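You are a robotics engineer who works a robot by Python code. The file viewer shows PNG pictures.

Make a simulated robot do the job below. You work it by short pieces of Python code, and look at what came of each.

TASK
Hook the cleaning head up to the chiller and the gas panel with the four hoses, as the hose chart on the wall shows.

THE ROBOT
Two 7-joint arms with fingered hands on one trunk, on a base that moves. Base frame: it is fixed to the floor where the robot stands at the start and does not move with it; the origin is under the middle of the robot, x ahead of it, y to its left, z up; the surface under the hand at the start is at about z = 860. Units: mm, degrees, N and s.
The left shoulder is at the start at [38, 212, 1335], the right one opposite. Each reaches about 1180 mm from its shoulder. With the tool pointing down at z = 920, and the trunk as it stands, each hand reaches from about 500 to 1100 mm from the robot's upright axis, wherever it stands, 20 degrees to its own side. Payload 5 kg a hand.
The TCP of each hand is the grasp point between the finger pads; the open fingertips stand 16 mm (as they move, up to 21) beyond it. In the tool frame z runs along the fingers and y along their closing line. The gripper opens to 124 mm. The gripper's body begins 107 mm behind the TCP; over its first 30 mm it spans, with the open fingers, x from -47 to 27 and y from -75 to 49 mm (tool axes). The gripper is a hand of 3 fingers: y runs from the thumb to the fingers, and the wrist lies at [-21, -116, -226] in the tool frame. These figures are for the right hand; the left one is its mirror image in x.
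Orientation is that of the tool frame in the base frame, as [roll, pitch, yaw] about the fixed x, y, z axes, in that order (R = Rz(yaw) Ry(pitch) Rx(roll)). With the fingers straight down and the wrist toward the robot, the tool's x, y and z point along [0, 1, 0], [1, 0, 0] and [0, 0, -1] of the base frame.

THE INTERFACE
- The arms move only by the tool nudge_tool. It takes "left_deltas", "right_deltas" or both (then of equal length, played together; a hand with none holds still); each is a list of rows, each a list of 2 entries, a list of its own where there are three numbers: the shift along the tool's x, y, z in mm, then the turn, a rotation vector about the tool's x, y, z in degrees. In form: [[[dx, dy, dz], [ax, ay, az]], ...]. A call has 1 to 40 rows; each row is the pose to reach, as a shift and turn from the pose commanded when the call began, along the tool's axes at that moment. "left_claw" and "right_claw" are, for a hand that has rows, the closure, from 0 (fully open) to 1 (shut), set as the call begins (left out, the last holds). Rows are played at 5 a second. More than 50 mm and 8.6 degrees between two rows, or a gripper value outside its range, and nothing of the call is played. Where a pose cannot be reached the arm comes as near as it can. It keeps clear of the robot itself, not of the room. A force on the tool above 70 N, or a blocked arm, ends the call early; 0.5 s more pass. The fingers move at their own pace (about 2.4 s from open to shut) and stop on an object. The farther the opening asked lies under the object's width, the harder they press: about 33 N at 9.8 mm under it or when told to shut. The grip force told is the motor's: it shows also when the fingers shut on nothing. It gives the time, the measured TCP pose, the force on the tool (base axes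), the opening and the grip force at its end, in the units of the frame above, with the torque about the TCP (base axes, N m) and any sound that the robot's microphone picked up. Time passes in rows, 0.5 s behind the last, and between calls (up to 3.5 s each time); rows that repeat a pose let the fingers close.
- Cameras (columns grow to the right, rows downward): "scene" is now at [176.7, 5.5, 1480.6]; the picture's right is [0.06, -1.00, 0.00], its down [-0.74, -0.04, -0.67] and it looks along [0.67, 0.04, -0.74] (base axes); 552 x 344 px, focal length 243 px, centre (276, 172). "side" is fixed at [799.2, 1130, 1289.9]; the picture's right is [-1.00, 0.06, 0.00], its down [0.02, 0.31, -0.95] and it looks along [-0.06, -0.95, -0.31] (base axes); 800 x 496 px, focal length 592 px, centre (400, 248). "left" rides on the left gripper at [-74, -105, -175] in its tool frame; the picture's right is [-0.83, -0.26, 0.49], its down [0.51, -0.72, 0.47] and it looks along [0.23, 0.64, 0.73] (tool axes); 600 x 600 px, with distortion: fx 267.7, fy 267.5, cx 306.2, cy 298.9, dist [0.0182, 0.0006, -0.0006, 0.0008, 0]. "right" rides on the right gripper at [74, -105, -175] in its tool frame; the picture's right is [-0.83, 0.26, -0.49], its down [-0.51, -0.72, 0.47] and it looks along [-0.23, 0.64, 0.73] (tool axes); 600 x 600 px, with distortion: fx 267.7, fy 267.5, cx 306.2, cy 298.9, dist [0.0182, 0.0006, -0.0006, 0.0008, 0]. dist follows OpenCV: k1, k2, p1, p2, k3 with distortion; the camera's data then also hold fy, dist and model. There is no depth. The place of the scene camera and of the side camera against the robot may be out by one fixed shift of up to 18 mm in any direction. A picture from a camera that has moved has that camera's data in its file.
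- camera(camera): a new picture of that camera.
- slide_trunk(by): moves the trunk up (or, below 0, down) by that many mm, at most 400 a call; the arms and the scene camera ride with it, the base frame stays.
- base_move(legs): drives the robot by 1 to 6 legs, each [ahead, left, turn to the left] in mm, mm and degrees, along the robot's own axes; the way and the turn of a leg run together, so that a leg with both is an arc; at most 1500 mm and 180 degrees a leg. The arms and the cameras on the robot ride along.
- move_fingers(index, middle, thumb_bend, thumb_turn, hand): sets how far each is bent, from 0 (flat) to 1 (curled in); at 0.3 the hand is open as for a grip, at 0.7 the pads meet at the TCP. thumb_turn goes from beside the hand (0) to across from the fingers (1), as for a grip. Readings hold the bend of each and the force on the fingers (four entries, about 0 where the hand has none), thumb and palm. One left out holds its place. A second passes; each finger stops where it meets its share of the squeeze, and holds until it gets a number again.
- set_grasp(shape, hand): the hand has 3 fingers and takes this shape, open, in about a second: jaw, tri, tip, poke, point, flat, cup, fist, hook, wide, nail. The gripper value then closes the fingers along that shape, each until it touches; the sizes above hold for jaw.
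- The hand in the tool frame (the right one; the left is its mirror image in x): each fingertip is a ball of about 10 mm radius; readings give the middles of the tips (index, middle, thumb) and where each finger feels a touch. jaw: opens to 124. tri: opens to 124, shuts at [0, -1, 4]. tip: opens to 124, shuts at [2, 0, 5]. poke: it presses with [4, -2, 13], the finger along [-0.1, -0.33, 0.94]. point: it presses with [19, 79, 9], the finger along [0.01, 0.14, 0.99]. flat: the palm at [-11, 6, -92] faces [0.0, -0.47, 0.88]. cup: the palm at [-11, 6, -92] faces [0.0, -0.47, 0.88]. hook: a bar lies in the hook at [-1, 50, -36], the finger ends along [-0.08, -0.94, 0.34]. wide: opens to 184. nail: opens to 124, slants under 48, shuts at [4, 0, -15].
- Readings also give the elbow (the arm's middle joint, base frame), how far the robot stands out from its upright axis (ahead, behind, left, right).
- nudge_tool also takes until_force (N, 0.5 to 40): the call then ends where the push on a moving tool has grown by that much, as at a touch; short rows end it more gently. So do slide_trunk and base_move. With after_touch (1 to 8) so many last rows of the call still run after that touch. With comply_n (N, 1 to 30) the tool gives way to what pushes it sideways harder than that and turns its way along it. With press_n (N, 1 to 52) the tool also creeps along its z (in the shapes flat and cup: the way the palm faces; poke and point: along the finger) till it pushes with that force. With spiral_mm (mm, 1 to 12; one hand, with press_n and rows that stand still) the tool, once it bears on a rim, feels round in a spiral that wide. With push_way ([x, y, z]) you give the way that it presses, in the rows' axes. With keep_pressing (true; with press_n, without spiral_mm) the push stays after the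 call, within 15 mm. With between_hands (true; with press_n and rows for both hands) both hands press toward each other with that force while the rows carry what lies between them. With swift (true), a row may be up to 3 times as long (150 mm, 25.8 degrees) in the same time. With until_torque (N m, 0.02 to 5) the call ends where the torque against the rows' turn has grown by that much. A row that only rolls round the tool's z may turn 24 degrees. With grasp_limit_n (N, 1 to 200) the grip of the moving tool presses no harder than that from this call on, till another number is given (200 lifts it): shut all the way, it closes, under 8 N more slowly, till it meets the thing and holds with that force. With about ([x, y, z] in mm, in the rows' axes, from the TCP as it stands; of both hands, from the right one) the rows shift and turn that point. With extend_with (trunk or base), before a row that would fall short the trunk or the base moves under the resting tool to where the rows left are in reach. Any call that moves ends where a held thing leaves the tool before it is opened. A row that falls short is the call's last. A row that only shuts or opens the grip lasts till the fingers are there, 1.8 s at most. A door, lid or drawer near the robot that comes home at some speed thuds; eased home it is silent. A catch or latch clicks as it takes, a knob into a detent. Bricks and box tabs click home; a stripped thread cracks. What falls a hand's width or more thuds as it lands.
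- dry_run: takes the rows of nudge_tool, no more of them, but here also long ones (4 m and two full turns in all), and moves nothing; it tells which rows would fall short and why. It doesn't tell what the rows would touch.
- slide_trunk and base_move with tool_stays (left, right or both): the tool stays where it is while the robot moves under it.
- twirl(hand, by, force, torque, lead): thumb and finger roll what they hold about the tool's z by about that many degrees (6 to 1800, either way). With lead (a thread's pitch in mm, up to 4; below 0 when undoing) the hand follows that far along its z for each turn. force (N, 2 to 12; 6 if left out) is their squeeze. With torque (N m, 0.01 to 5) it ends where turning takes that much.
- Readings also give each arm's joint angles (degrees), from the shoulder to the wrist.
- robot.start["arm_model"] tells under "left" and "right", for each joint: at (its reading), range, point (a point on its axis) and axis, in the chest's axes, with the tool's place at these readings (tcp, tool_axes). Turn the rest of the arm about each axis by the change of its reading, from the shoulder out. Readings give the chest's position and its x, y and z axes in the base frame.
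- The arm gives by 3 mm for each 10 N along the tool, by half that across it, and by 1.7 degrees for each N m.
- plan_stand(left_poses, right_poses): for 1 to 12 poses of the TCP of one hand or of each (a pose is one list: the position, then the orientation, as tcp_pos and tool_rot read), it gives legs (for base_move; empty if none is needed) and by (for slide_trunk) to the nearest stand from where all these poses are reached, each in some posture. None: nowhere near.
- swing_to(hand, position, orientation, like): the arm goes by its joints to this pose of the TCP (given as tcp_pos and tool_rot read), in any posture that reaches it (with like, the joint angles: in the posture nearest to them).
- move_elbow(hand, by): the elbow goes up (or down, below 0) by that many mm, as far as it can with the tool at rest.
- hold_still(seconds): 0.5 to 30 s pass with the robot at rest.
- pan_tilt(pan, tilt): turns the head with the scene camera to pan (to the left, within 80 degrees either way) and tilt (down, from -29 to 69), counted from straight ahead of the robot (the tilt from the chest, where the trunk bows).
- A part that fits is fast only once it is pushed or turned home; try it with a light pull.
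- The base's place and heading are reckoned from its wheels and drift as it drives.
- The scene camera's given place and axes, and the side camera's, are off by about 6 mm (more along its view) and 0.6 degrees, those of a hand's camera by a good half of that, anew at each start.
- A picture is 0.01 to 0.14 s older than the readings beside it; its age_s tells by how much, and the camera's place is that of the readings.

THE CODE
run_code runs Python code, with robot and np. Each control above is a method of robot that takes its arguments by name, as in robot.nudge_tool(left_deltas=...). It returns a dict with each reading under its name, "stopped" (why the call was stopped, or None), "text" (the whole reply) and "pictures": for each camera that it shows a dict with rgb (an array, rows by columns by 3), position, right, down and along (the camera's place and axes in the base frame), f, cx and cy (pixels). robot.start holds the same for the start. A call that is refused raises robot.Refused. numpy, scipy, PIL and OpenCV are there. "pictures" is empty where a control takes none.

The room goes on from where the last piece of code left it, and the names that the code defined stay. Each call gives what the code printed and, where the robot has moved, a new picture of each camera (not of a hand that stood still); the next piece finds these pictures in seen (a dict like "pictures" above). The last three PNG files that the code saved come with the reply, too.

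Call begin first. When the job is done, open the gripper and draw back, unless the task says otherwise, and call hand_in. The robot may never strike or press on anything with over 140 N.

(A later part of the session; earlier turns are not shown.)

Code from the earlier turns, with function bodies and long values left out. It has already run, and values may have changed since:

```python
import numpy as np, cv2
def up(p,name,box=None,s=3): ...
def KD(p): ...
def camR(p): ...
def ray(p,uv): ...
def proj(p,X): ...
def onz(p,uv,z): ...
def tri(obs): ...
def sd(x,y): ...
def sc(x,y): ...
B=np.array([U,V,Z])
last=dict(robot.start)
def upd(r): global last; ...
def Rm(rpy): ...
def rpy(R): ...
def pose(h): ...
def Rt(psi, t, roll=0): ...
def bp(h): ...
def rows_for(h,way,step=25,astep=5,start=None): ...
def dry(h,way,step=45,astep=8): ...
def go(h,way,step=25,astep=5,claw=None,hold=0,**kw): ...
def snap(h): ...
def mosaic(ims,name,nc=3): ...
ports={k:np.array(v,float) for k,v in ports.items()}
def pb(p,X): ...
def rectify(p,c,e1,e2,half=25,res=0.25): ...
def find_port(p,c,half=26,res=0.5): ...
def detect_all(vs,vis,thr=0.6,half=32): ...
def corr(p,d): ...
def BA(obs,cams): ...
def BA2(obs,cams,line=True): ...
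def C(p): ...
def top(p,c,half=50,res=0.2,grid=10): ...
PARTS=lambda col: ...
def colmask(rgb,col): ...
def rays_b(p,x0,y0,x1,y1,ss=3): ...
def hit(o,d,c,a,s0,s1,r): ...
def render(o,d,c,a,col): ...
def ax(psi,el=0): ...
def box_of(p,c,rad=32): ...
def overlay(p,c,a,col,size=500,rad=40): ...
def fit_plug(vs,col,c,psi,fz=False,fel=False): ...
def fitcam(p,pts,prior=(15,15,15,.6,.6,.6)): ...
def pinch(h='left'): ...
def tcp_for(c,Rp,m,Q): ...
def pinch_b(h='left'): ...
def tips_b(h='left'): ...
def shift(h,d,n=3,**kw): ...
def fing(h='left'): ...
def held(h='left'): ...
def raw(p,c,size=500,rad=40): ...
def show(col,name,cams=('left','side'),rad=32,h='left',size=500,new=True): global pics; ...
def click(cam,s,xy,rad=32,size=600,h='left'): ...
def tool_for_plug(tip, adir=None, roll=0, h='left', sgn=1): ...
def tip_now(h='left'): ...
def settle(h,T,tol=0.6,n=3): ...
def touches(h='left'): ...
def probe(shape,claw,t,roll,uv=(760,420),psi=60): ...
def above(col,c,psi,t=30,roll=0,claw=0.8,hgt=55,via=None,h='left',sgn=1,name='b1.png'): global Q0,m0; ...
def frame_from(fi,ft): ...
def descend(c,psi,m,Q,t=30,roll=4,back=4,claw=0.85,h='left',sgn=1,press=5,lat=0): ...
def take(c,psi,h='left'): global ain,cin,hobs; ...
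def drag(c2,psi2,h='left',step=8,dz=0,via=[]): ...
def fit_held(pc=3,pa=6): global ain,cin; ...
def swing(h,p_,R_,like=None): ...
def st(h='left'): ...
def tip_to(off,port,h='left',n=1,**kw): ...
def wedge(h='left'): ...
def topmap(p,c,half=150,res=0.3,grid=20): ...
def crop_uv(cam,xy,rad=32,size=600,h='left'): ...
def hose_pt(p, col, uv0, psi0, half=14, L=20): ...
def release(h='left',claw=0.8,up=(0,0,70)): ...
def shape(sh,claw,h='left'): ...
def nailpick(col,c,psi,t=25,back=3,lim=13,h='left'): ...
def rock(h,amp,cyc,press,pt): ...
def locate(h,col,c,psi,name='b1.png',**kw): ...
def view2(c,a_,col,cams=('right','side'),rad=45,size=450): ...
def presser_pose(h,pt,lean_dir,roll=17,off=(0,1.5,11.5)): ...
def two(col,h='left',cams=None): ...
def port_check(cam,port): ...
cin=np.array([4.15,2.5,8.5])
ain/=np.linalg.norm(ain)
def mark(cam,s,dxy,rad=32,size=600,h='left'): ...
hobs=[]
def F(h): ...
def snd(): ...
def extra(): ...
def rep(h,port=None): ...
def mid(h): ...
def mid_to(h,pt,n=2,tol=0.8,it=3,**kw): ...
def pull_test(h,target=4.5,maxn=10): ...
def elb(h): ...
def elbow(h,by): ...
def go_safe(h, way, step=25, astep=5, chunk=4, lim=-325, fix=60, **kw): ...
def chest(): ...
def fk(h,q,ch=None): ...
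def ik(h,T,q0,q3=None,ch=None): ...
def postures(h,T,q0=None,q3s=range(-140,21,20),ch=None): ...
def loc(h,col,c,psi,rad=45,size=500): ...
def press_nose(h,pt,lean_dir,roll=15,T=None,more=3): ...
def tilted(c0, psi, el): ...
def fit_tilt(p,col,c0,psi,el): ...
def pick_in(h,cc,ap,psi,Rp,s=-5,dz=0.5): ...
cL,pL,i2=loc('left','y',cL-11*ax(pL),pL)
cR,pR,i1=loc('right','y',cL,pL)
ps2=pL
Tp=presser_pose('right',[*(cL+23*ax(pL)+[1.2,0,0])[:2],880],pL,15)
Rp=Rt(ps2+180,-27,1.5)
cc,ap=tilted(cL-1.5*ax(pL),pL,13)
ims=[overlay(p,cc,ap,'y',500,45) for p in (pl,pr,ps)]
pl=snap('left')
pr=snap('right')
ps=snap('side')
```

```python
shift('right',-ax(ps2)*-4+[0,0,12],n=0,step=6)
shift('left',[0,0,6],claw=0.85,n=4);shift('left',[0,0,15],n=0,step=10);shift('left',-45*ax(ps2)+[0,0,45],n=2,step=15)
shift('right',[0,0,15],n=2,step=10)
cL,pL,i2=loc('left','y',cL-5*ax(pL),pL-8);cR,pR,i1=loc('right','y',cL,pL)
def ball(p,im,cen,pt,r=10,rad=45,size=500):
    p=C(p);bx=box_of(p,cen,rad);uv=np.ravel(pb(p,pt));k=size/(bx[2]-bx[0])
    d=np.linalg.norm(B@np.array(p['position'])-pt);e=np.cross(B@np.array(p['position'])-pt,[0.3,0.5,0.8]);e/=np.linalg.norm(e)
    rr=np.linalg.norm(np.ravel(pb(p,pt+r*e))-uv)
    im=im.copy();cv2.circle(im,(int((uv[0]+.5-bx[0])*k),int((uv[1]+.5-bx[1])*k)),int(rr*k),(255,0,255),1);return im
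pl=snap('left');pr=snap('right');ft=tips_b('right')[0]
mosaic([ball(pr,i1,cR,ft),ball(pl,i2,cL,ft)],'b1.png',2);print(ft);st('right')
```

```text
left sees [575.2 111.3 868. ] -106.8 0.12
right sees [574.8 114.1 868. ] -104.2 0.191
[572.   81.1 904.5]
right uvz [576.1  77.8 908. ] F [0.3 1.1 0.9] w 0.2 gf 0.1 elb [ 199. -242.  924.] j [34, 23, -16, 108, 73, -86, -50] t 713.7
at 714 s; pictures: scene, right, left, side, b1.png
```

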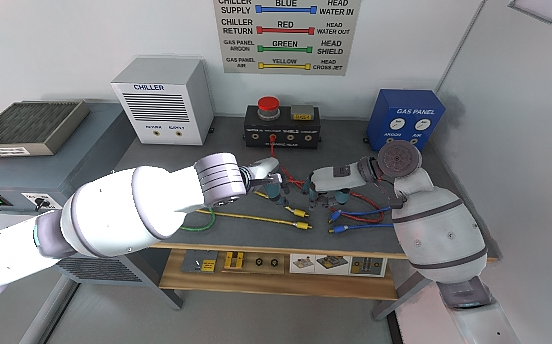

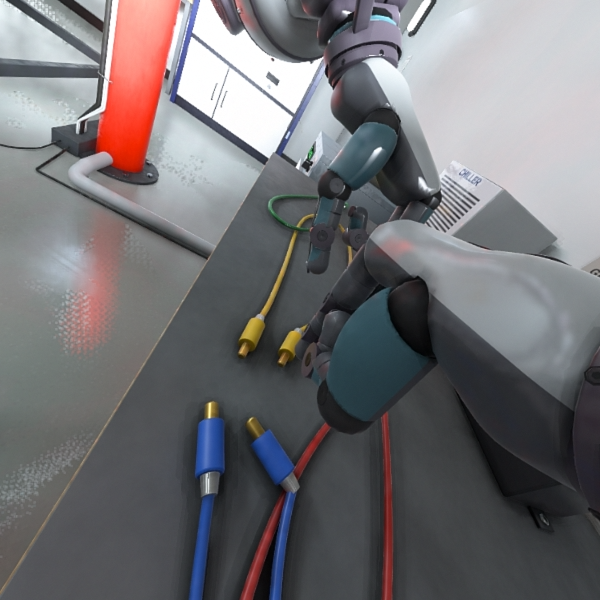

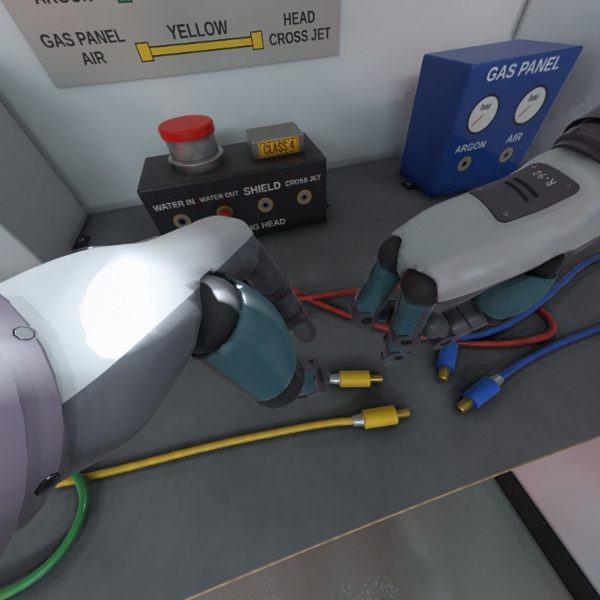

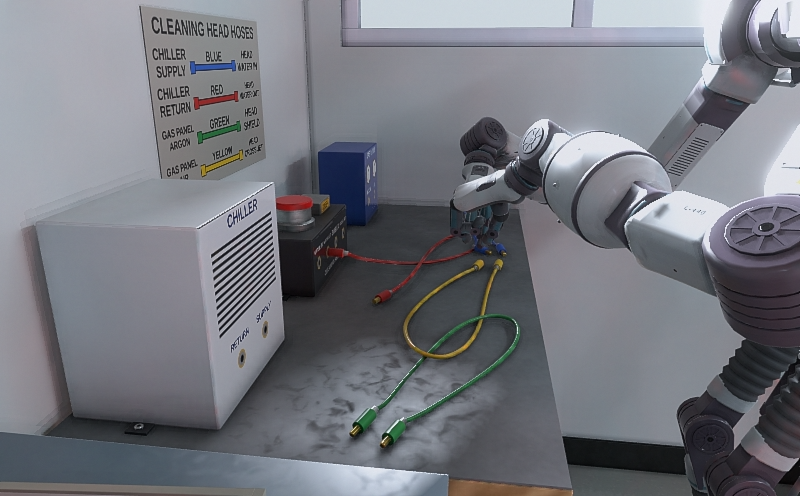

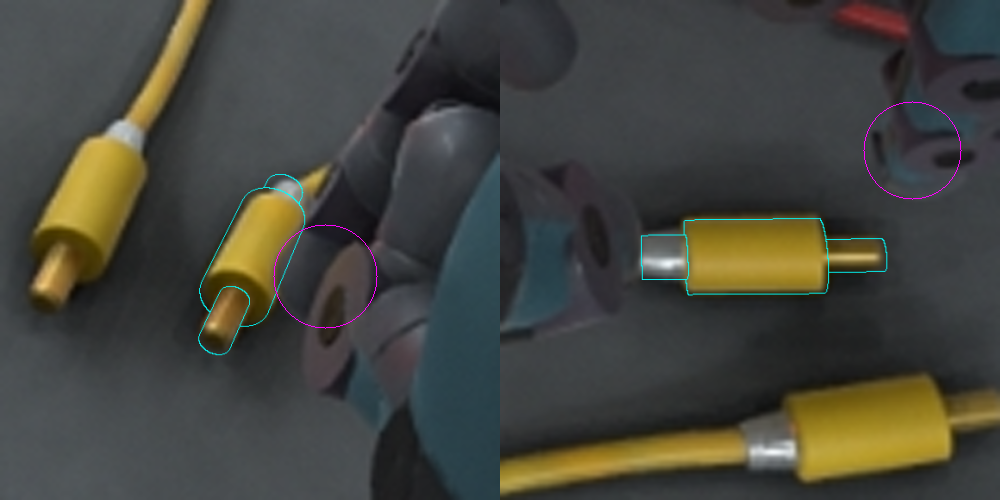

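```python
def ball_pose(h,pt,lean_dir,roll=15): return presser_pose(h,pt,lean_dir,roll,off=(0,0,0))
def ball_to(h,pt,tol=0.6,it=3):
    for i in range(it):
        d=np.array(pt,float)-tips_b(h)[0]
        if np.linalg.norm(d)<tol: break
        shift(h,d*(1 if i==0 else 0.8),n=2,step=4)
    print('ball err',tips_b(h)[0]-pt)
def tip_plug(h,pt,psi,zend=879.6):
    # from z~886 straight down onto the nose, steering the ball over pt (+1.5 mm forward at the end)
    for zt,fw in ((882.5,0.3),(zend,1.5),(zend,1.5)):
        d=np.array([pt[0],pt[1],zt])+fw*ax(psi)-tips_b(h)[0]
        if zt==zend and d[2]>-0.6: break
        d[:2]*=0.7
        shift(h,d,n=1,step=1.5);print('ball',tips_b(h)[0],'F',F(h),last[h+'_finger forces'][0])
        if last[h+'_finger forces'][0]>4: break
ps2=-106;cRr=np.array([574.9,113.7,868]);pt=cRr+25.3*ax(ps2)
Tp=ball_pose('right',[pt[0],pt[1],888],ps2);go('right',[Tp],step=6,astep=3,hold=2);ball_to('right',[pt[0],pt[1],887])
cc,ap=tilted(cL,ps2,13);Rp=Rt(ps2+180,-27,1.5)
T=pick_in('left',cc,ap,ps2,Rp,s=-6,dz=2.2)
ball_to('right',[pt[0],pt[1],886.5],it=1)
tip_plug('right',pt,ps2)
pl=snap('left');pr=snap('right');ps=snap('side')
mosaic([overlay(p,cc,ap,'y',500,45) for p in (pl,pr,ps)]+[raw(p,cc,500,45) for p in (pl,pr,ps)],'b1.png',3);print(mid('left'),F('left'))
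```

```text
ball err [-0.  -0.6  0.5]
err [ 1.1 -0.1 -0.8] 0.54
err [ 0.8  0.1 -1. ] 0.5
pin [576.2 114.8 872.5] mid [576.5 115.2 872.8] F [ 0.2 -0.3  0.3] [0.0, 0.1, 0.0, 0.0, 0.7, 0.1]
[[595.2 110.7 872.8]
 [557.8 119.8 872.7]]
ball err [-0.9 -0.6  0.1]
ball [570.   90.4 882.6] F [ 0.3 -0.1  0. ] 0.0
ball [567.5  89.  881.5] F [0.2 0.6 2.6] 1.7
ball [567.6  88.9 878.6] F [-2.  -0.4  2.9] 2.9
[576.3 115.4 873.3] [ 0.3 -1.3  0.8]
at 730 s; pictures: scene, right, left, side, b1.png
```

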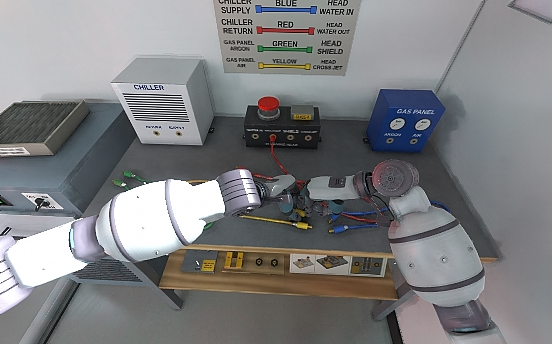

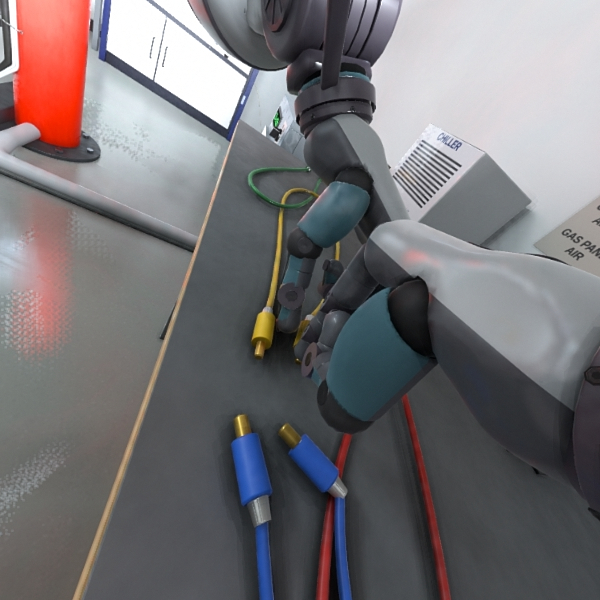

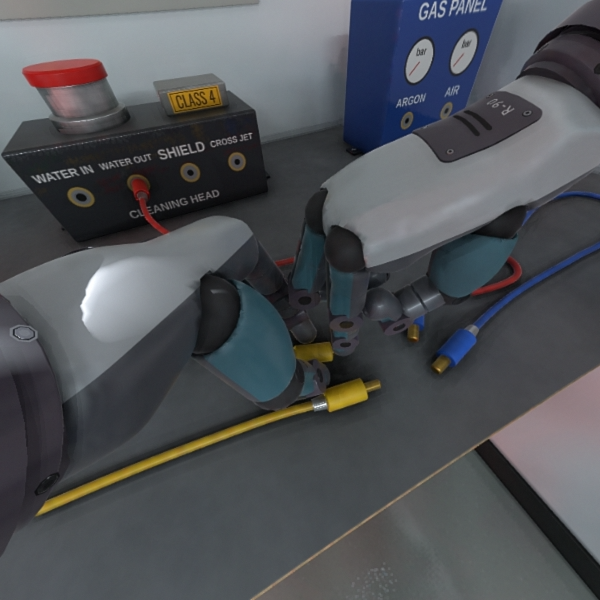

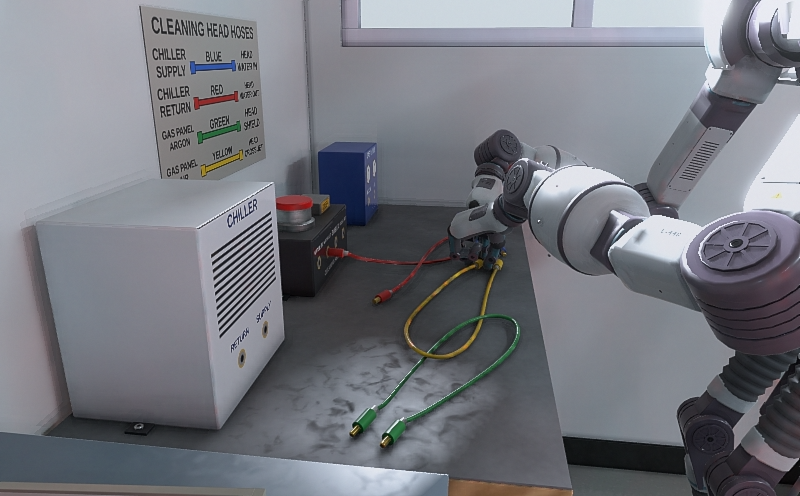

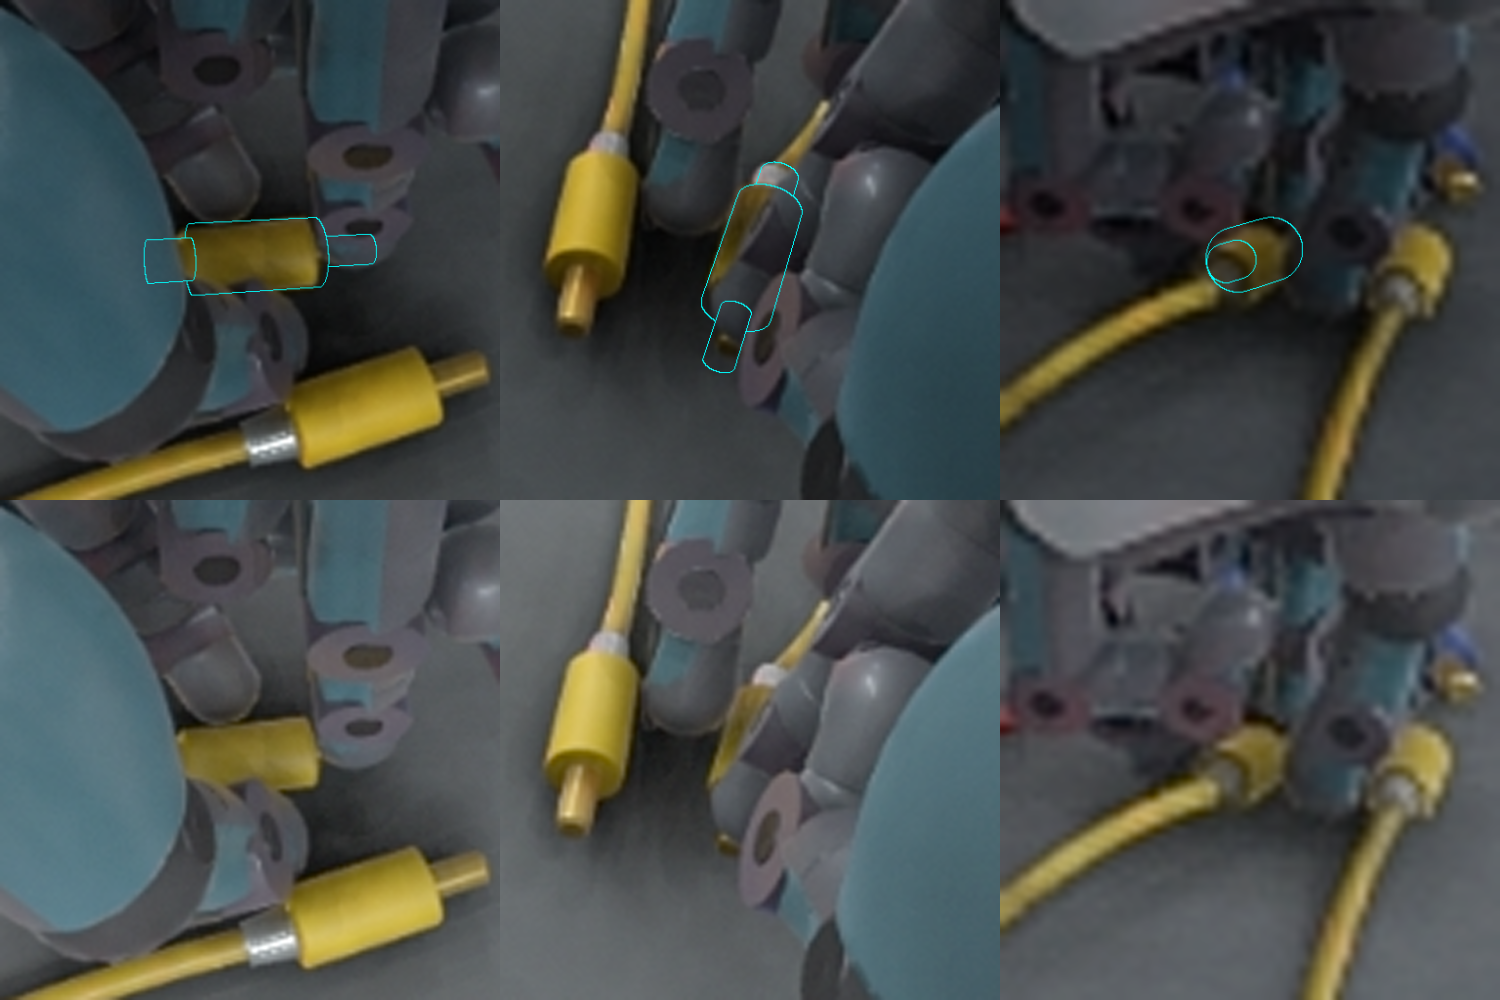

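```python
shift('right',1.8*ax(ps2)+[-0.5,0,-1.8],n=2,step=1);print('ball',tips_b('right')[0],'F',F('right'),last['right_finger forces'][0]);fing('right')
pl=snap('left');pr=snap('right');ps=snap('side')
mosaic([overlay(p,cc,ap,'y',500,45) for p in (pl,pr,ps)]+[raw(p,cc,500,45) for p in (pl,pr,ps)],'b1.png',3);print(mid('left'),F('left'))
```

```text
ball [564.2  85.6 878. ] F [-0.4 -2.   4.1] 3.8
tips [[5.3, -0.2, 4.3], [-12.6, -4.3, -56.8], [9.3, -3.5, -49.8]] ff [3.8, 0.0, 0.0, 0.0, 0.0, 0.1] w 0.2 gf 0.1 ['right_touch: [[1.9, 4.1, 13.6], -, -]']
[576.1 115.1 873.1] [-0.4  0.  -0.4]
at 732 s; pictures: scene, side, b1.png
```

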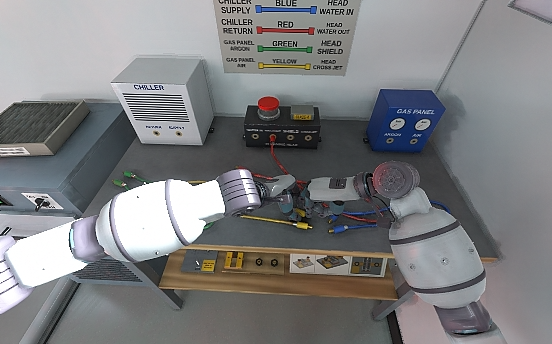

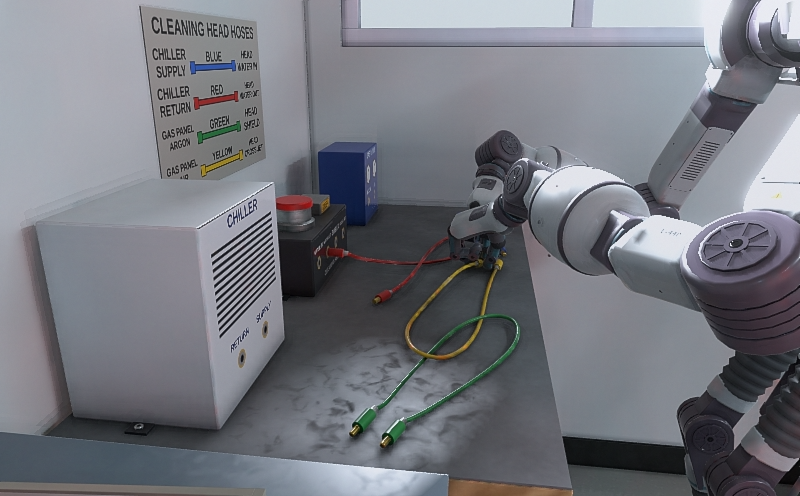

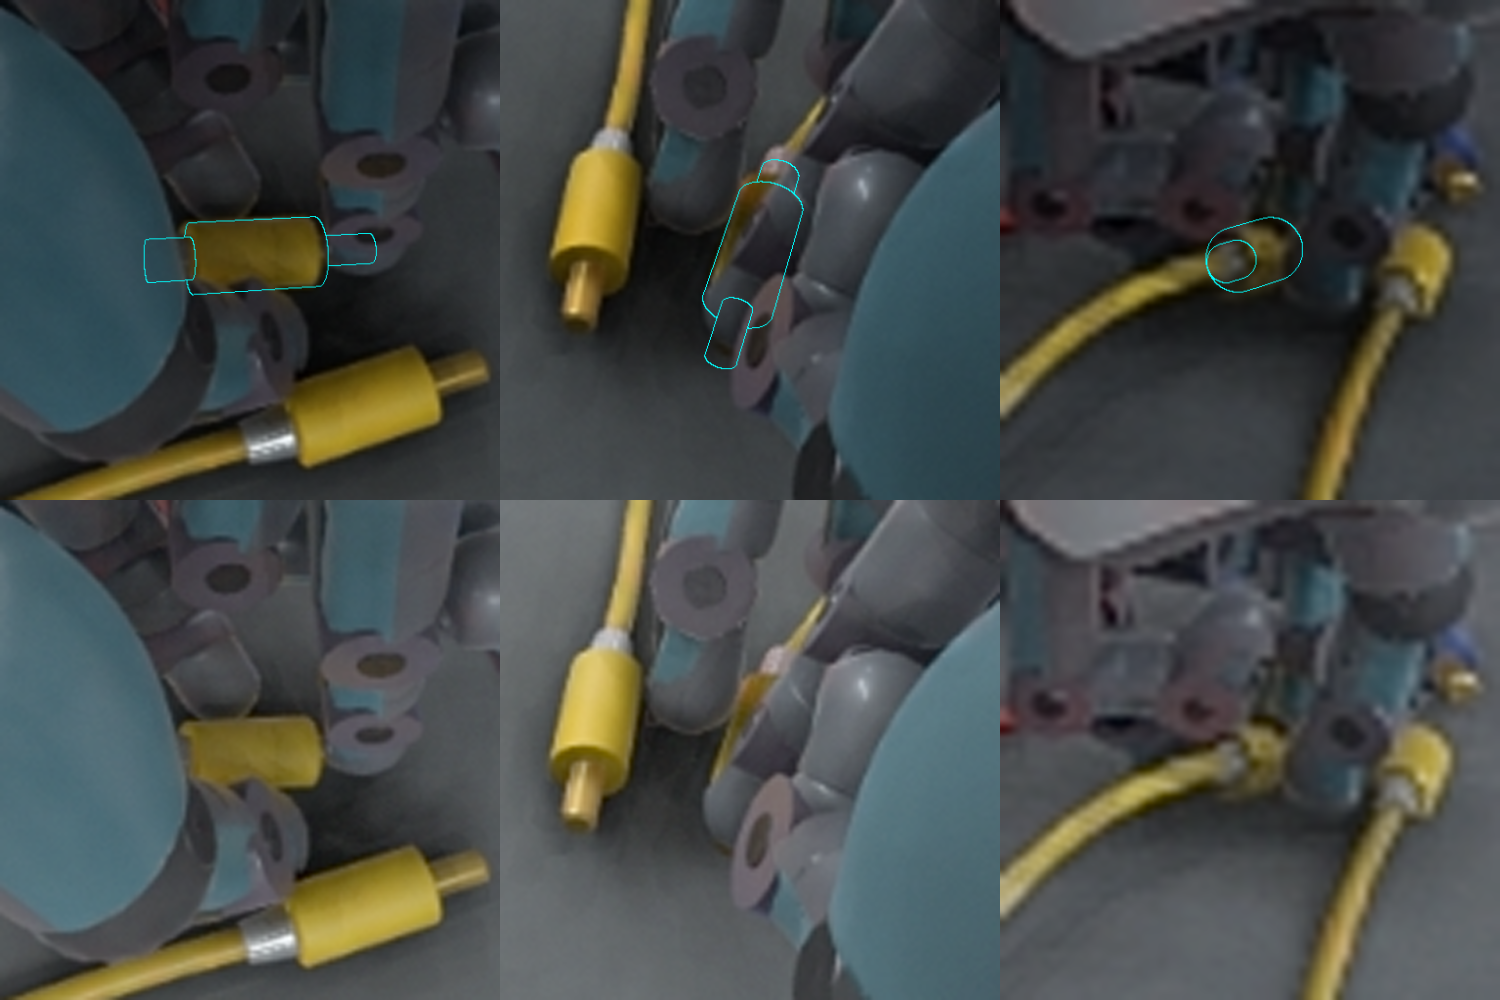

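```python
shift('left',[0,0,0],claw=1.0,grasp_limit_n=14,n=4);rep('left');fing('left');print(tips_b('left')[[0,2]],F('right'))
if last['left_width']>12:
    shift('right',4*ax(ps2)+[0,0,10],n=0,step=6);shift('right',25*ax(ps2)+[0,0,40],n=1,step=15)
rep('left');fing('left')
pl=snap('left');pr=snap('right');ps=snap('side')
mosaic([overlay(p,cc,ap,'y',500,45) for p in (pl,pr,ps)]+[raw(p,cc,500,45) for p in (pl,pr,ps)],'b1.png',3)
```

```text
tcp [577.5 117.6 876.4] tip  F [-0.2 -0.4 -0.5] T [-0. -0.  0.] ff [13.2, 0.0, 0.0, 0.0, 12.2, 0.0] w 11.1 t 733.4 []
tips [[-2.3, 14.6, 5.7], [13.6, -3.1, -69.0], [0.5, -16.3, 2.2]] ff [13.2, 0.0, 0.0, 0.0, 12.2, 0.0] w 11.1 gf 13.7 ['left_touch: [[-2.5, 8.1, 4.9], -, [-0.7, -8.1, 2.7]]']
[[591.  110.3 872.5]
 [561.3 120.  874.1]] [-1.1 -0.9  3.4]
tcp [577.5 117.6 876.4] tip  F [-0.2 -0.4 -0.5] T [-0. -0.  0.] ff [13.2, 0.0, 0.0, 0.0, 12.2, 0.0] w 11.1 t 733.4 []
tips [[-2.3, 14.6, 5.7], [13.6, -3.1, -69.0], [0.5, -16.3, 2.2]] ff [13.2, 0.0, 0.0, 0.0, 12.2, 0.0] w 11.1 gf 13.7 ['left_touch: [[-2.5, 8.1, 4.9], -, [-0.7, -8.1, 2.7]]']
at 733 s; pictures: scene, left, side, b1.png
```

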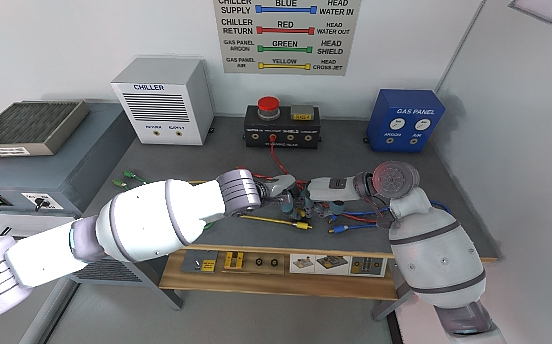

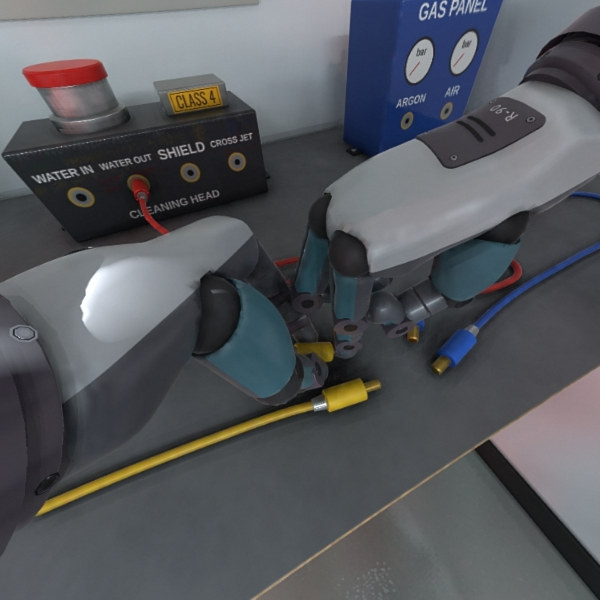

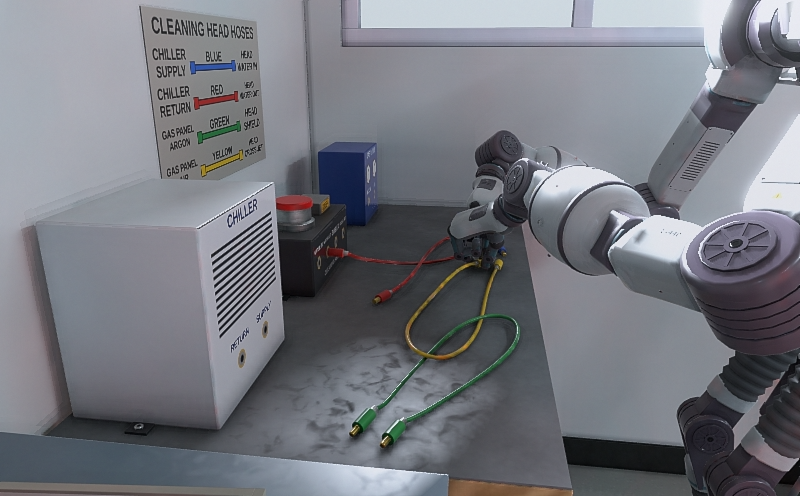

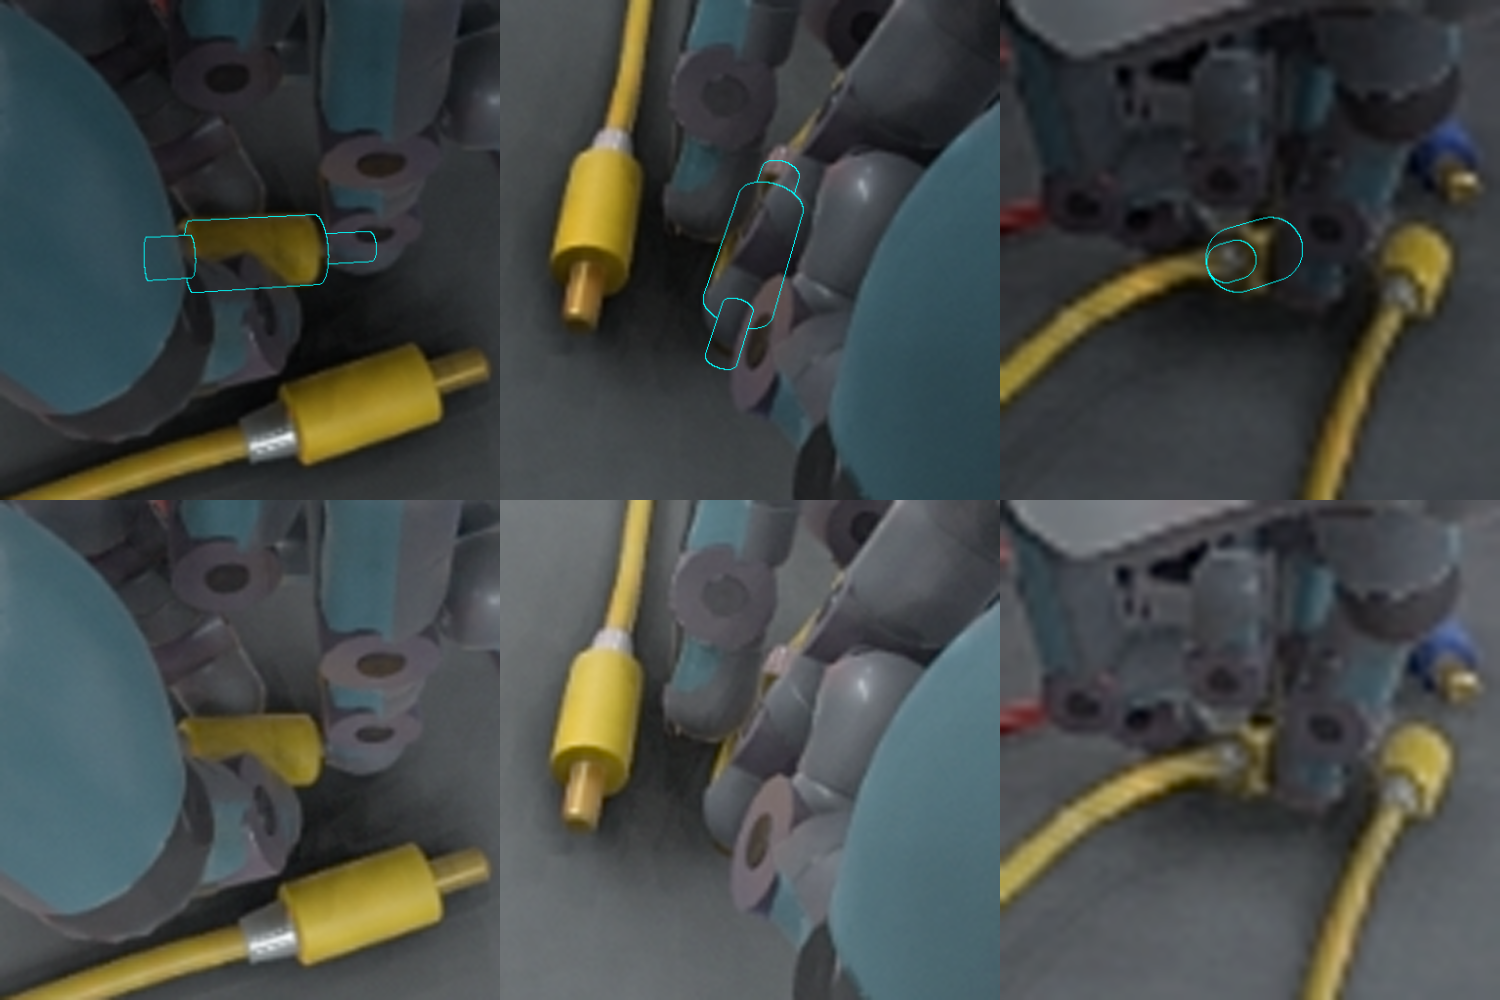

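```python
shift('right',4*ax(ps2)+[0,0,10],n=0,step=6);shift('right',25*ax(ps2)+[0,0,40],n=1,step=15)
def take3(h,cc,ap):
    global cin,ain,hobs
    tp0,tR0=bp(h);cin=tR0.T@(cc-tp0);ain=tR0.T@ap;hobs=[];print('cin',cin,ain.round(3).tolist())
take3('left',*tilted(cL-0.5*ax(pL),ps2-1.5,15))
shift('left',[0,0,8],n=1,step=4,grasp_limit_n=22);rep('left');fing('left')
shift('left',[0,0,32],n=1,step=10);rep('left');fing('left')
show('y','b1.png',cams=('left','right','side'),rad=32,h='left',size=500)
```

```text
cin [-5.9 -1.3  8.1] [-0.731, -0.115, 0.672]
tcp [577.5 116.4 884.4] tip  F [-0.4  0.7 -0.3] T [ 0.  0. -0.] ff [19.9, 0.1, 0.1, 0.0, 20.0, 0.0] w 11.1 t 736.7 []
tips [[-2.9, 14.2, 4.9], [13.1, -3.4, -71.2], [-0.4, -14.9, 2.9]] ff [19.9, 0.1, 0.1, 0.0, 20.0, 0.0] w 11.1 gf 21.7 ['left_touch: [[-1.8, 8.4, 5.3], -, [-1.6, -7.9, 3.2]]']
tcp [577.3 117.4 917.1] tip  F [ 0.5  0.5 -0.8] T [-0.  0.  0.] ff [20.0, 0.1, 0.1, 0.0, 20.0, 0.1] w 11.1 t 738.0 []
tips [[-2.9, 14.2, 4.9], [13.1, -3.4, -71.2], [-0.4, -14.9, 2.9]] ff [20.0, 0.1, 0.1, 0.0, 20.0, 0.1] w 11.1 gf 22.3 ['left_touch: [[-2.1, 7.8, 5.4], -, [-1.2, -8.2, 3.1]]']
{'left': (265, 300, 367, 402), 'right': (265, 277, 349, 361), 'side': (457, 220, 501, 264)}
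at 738 s; pictures: scene, right, left, side, b1.png
```

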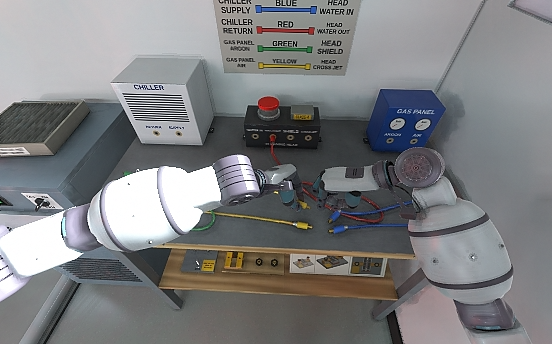

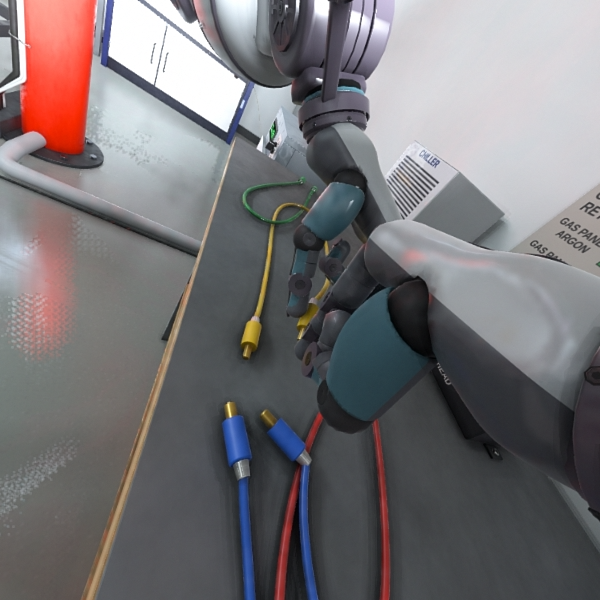

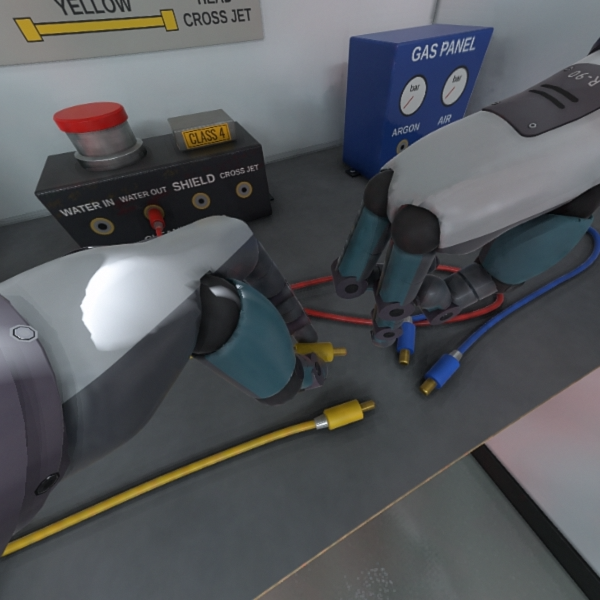

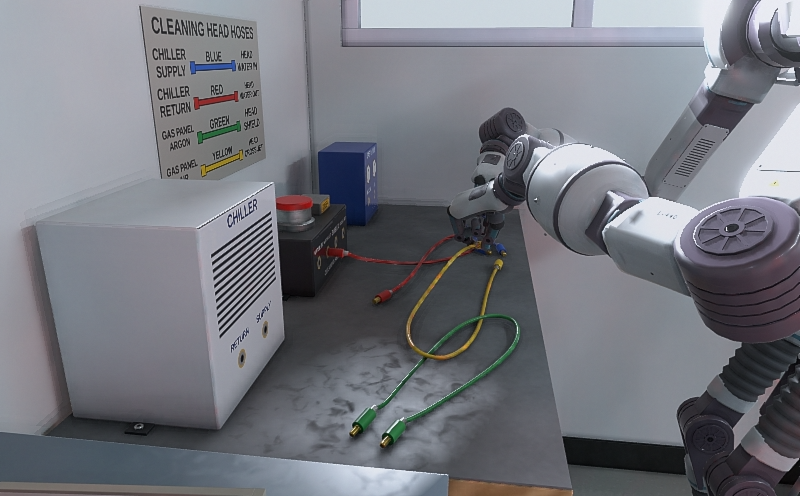

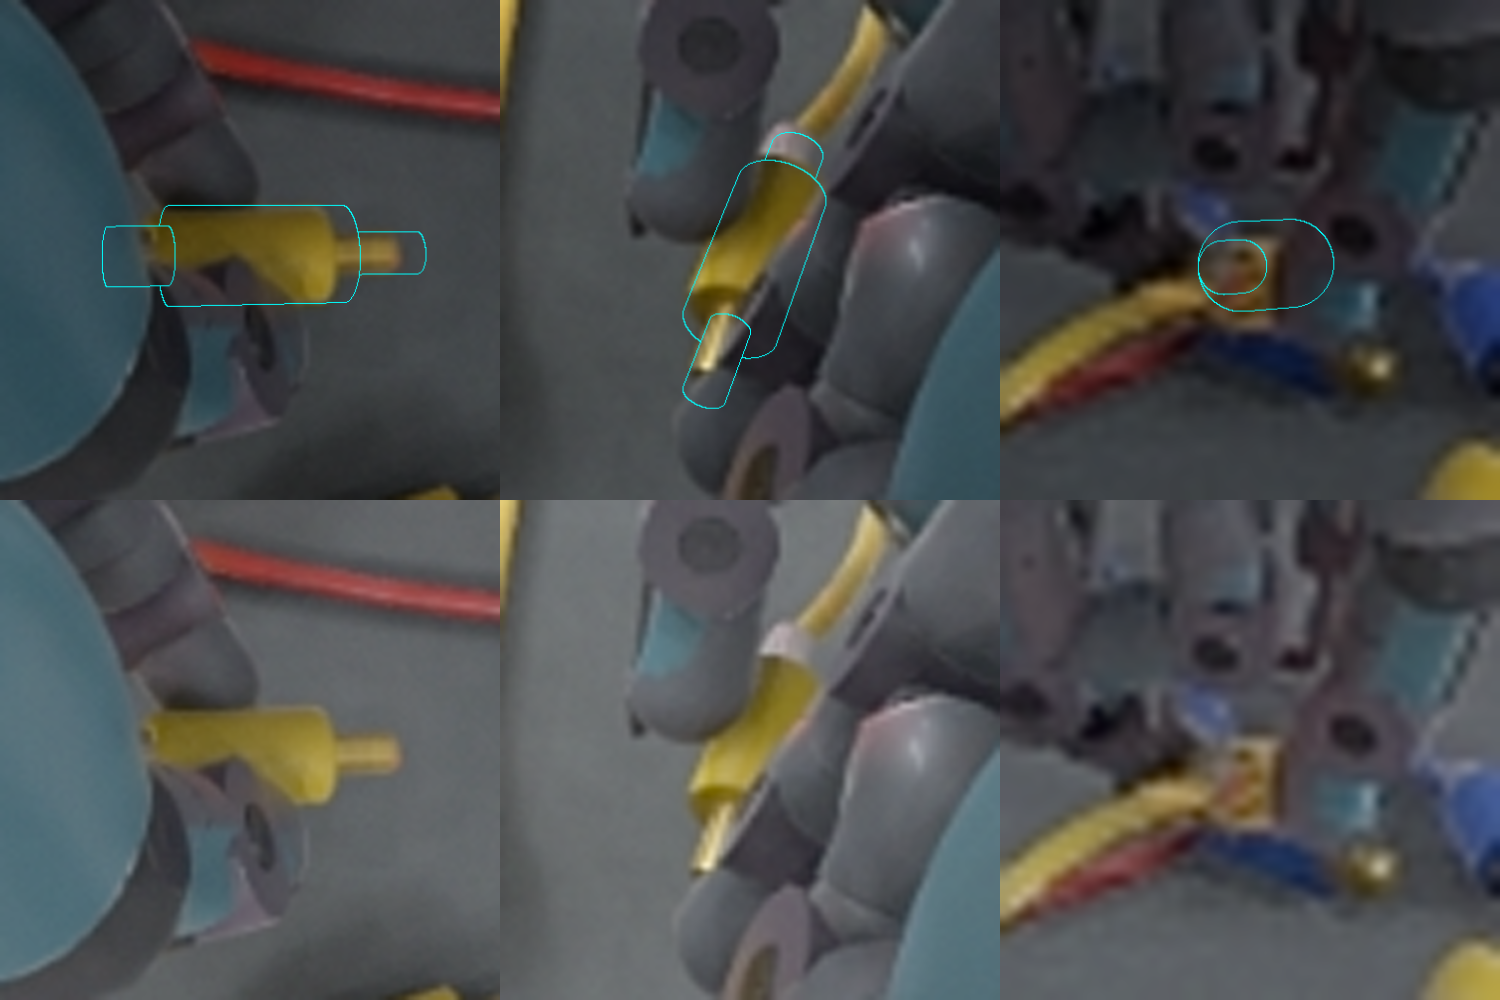

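```python
cin=cin-3.5*ain
PARK_R=(np.array([620,-190,1020.]),Rt(100,0,0))
postures('right',PARK_R,q3s=(-40,-20,0,15))
p_,Rr=bp('right')
go_safe('right',[(p_+[0,-20,50],Rr),PARK_R],step=20,astep=5,chunk=3,lim=-295,fix=-50)
cc,aa=held('left')
def plug_way(h,pts,roll_sgn=1):
    # pts: (tip position, heading, elevation, roll)
    return [tool_for_plug(tp,ax(ps_,el),roll,h,roll_sgn) for tp,ps_,el,roll in pts]
way=plug_way('left',[([610,70,930],-85,-5,0),([700,50,935],-50,0,-5),([780,70,925],-15,0,-12),(ports['cross']-[25,0,0],0,0,-15)],-1)
for T in way: print(T[0],T[1].round(2).tolist())
print(bp('left'))
postures('left',way[-1],q0=[79,8,-72,73,34,-103,160],q3s=(-90,-70,-50))
print(dry('left',way))
```

```text
[53, 70, -40, 121, 54, -66, 36] err 0.0 elb [ 163. -504. 1201.] wr [ 510. -231. 1246.]
[39, 60, -20, 121, 51, -76, 28] err 0.0 elb [ 160. -469. 1115.] wr [ 510. -231. 1246.]
[33, 37, 0, 121, 40, -94, 10] err 0.0 elb [ 177. -348.  978.] wr [ 510. -231. 1246.]
[37, 12, 15, 121, 22, -108, -13] err 0.0 elb [ 226. -170.  910.] wr [ 510. -231. 1246.]
elbow [ 161.2 -306.2  941.6]
right uvz [587.2 -60.4 995.8] F [-0.5 -0.3  0.3] w 0.2 gf 0.0 elb [ 186. -173.  895.] j [32, 13, 9, 122, 49, -102, -28] t 742.7
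right uvz [ 620.5 -191.1 1021.9] F [-0.5  1.2 -1.1] w 0.2 gf 0.1 elb [ 209. -231.  921.] j [36, 19, 10, 121, 28, -105, -5] t 745.6
[607.1 104.5 935. ] [[-0.15, 0.98, 0.13], [0.78, 0.2, -0.6], [-0.61, 0.01, -0.79]]
[677.8  77.  937. ] [[-0.58, 0.68, 0.44], [0.47, 0.72, -0.51], [-0.67, -0.09, -0.74]]
[746.4  79.6 926.9] [[-0.76, 0.14, 0.63], [-0.03, 0.97, -0.25], [-0.64, -0.21, -0.74]]
[808.2  82.2 915.7] [[-0.73, -0.12, 0.67], [-0.26, 0.96, -0.12], [-0.63, -0.26, -0.73]]
(array([577.5, 117.4, 916.6]), array([[ 0.2,  1. , -0.1],
       [ 0.9, -0.2, -0.5],
       [-0.5,  0. , -0.9]]))
[73, 6, -71, 78, 12, -108, 171] err 0.5 elb [ 436.  376. 1076.] wr [ 654.   -8. 1097.]
[72, 6, -70, 78, 11, -108, 171] err 0.0 elb [ 434.  375. 1073.] wr [ 654.   -8. 1097.]
[59, -1, -50, 78, -12, -108, 154] err 0.0 elb [ 374.  320. 1000.] wr [ 654.   -8. 1097.]
every row is in reach
left fingertips at the last pose, as now bent (base frame): [[815.0, -64.0, 910.0], [753.0, -63.0, 960.0], [810.0, -91.0, 918.0]]
at 746 s; pictures: scene, right, side
```

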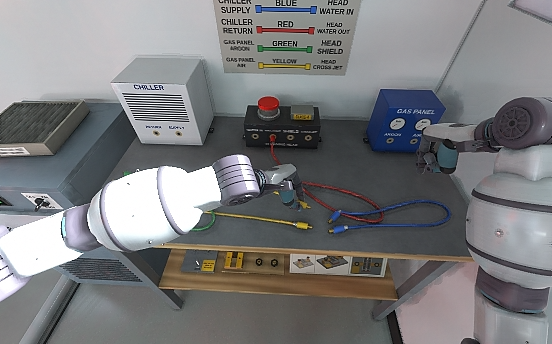

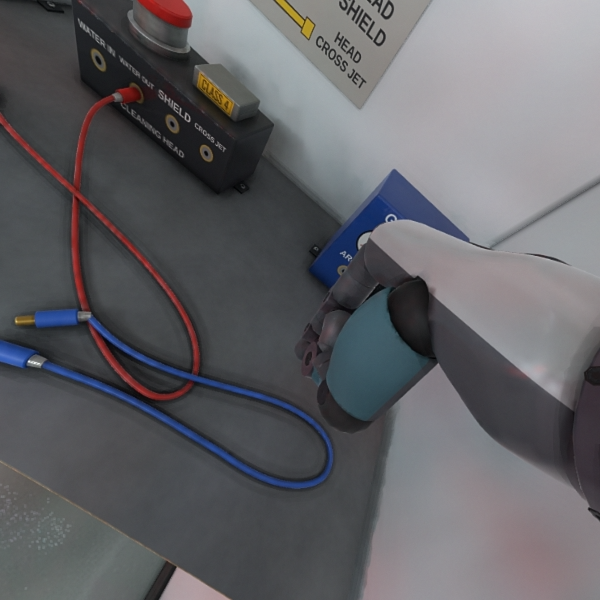

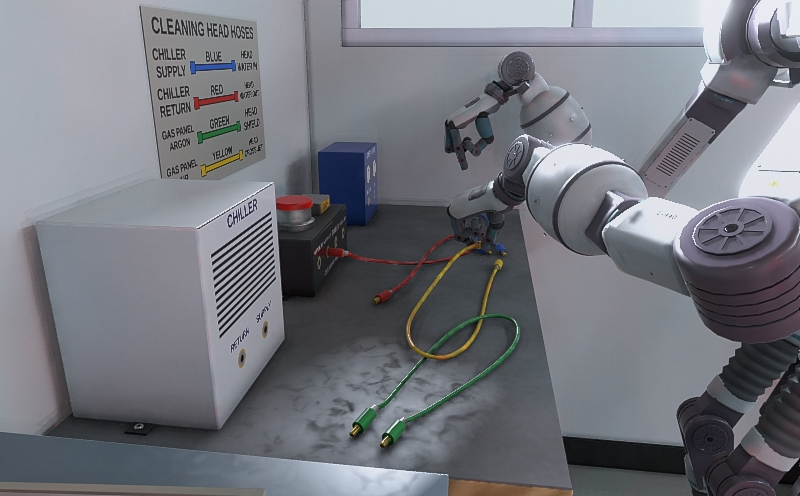

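```python
for roll in (-5,-15,-25,-35,-45):
    print(roll);postures('left',tool_for_plug(ports['cross']+[18,0,0],None,roll,'left',-1),q0=[79,8,-72,73,34,-103,160],q3s=(-80,-60,-45))
way=plug_way('left',[([610,70,930],-85,-5,0),([700,50,935],-50,0,-8),([780,70,925],-15,0,-18)],-1)
go('left',way,step=14,astep=4,hold=1);rep('left');fing('left');st('left')
show('y','b1.png',cams=('left','side'),rad=32,h='left',size=600)
```

```text
-5
[80, 1, -80, 64, 16, -106, 170] err 0.0 elb [ 462.  332. 1124.] wr [ 698.  -40. 1079.]
[69, -3, -60, 64, -8, -107, 156] err 0.0 elb [ 418.  302. 1056.] wr [ 698.  -40. 1079.]
[61, -9, -45, 64, -26, -104, 146] err 0.0 elb [ 379.  262. 1018.] wr [ 698.  -40. 1079.]
-15
[77, 4, -73, 69, 16, -102, 171] err 0.2 elb [ 453.  359. 1104.] wr [ 698.  -10. 1097.]
[69, 1, -60, 69, 1, -104, 162] err 0.0 elb [ 422.  335. 1057.] wr [ 698.  -10. 1097.]
[61, -5, -45, 69, -16, -102, 151] err 0.0 elb [ 383.  290. 1014.] wr [ 698.  -10. 1097.]
-25
[72, 6, -65, 74, 16, -98, 171] err 0.4 elb [ 437.  380. 1077.] wr [ 698.   23. 1110.]
[69, 5, -60, 74, 10, -99, 167] err 0.0 elb [ 424.  368. 1058.] wr [ 698.   23. 1110.]
[61, -2, -45, 74, -6, -100, 156] err 0.0 elb [ 385.  321. 1011.] wr [ 698.   23. 1110.]
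-35
[68, 8, -58, 77, 17, -94, 171] err 0.6 elb [ 419.  397. 1053.] wr [ 698.   58. 1117.]
[68, 8, -58, 77, 17, -94, 171] err 0.0 elb [ 419.  396. 1052.] wr [ 697.   58. 1117.]
[61, 2, -45, 77, 4, -96, 161] err 0.0 elb [ 385.  353. 1009.] wr [ 697.   58. 1117.]
-45
[65, 10, -52, 80, 20, -89, 171] err 0.7 elb [ 401.  411. 1031.] wr [ 698.   94. 1117.]
[64, 9, -52, 80, 19, -89, 171] err 0.2 elb [ 400.  411. 1031.] wr [ 697.   94. 1117.]
[61, 6, -45, 80, 13, -90, 166] err 0.0 elb [ 382.  385. 1007.] wr [ 697.   94. 1117.]
tcp [746.9  80.4 927.6] tip  F [ 0.1 -0.6  0. ] T [-0. -0. -0.] ff [20.5, 0.0, 0.0, 0.1, 20.1, 0.1] w 9.9 t 751.6 []
tips [[-2.9, 14.2, 4.9], [13.1, -3.4, -71.2], [0.0, -14.6, 3.0]] ff [20.5, 0.0, 0.0, 0.1, 20.1, 0.1] w 9.9 gf 21.6 ['left_touch: [[-1.5, 8.4, 4.8], -, [-0.7, -6.9, 4.5]]']
left uvz [746.9  80.4 927.6] F [ 0.1 -0.6  0. ] w 9.9 gf 21.6 elb [324. 366. 952.] j [51, 4, -47, 96, -12, -105, 141] t 751.6
{'left': (260, 299, 362, 401), 'side': (374, 208, 416, 250)}
at 752 s; pictures: scene, left, side, b1.png
```

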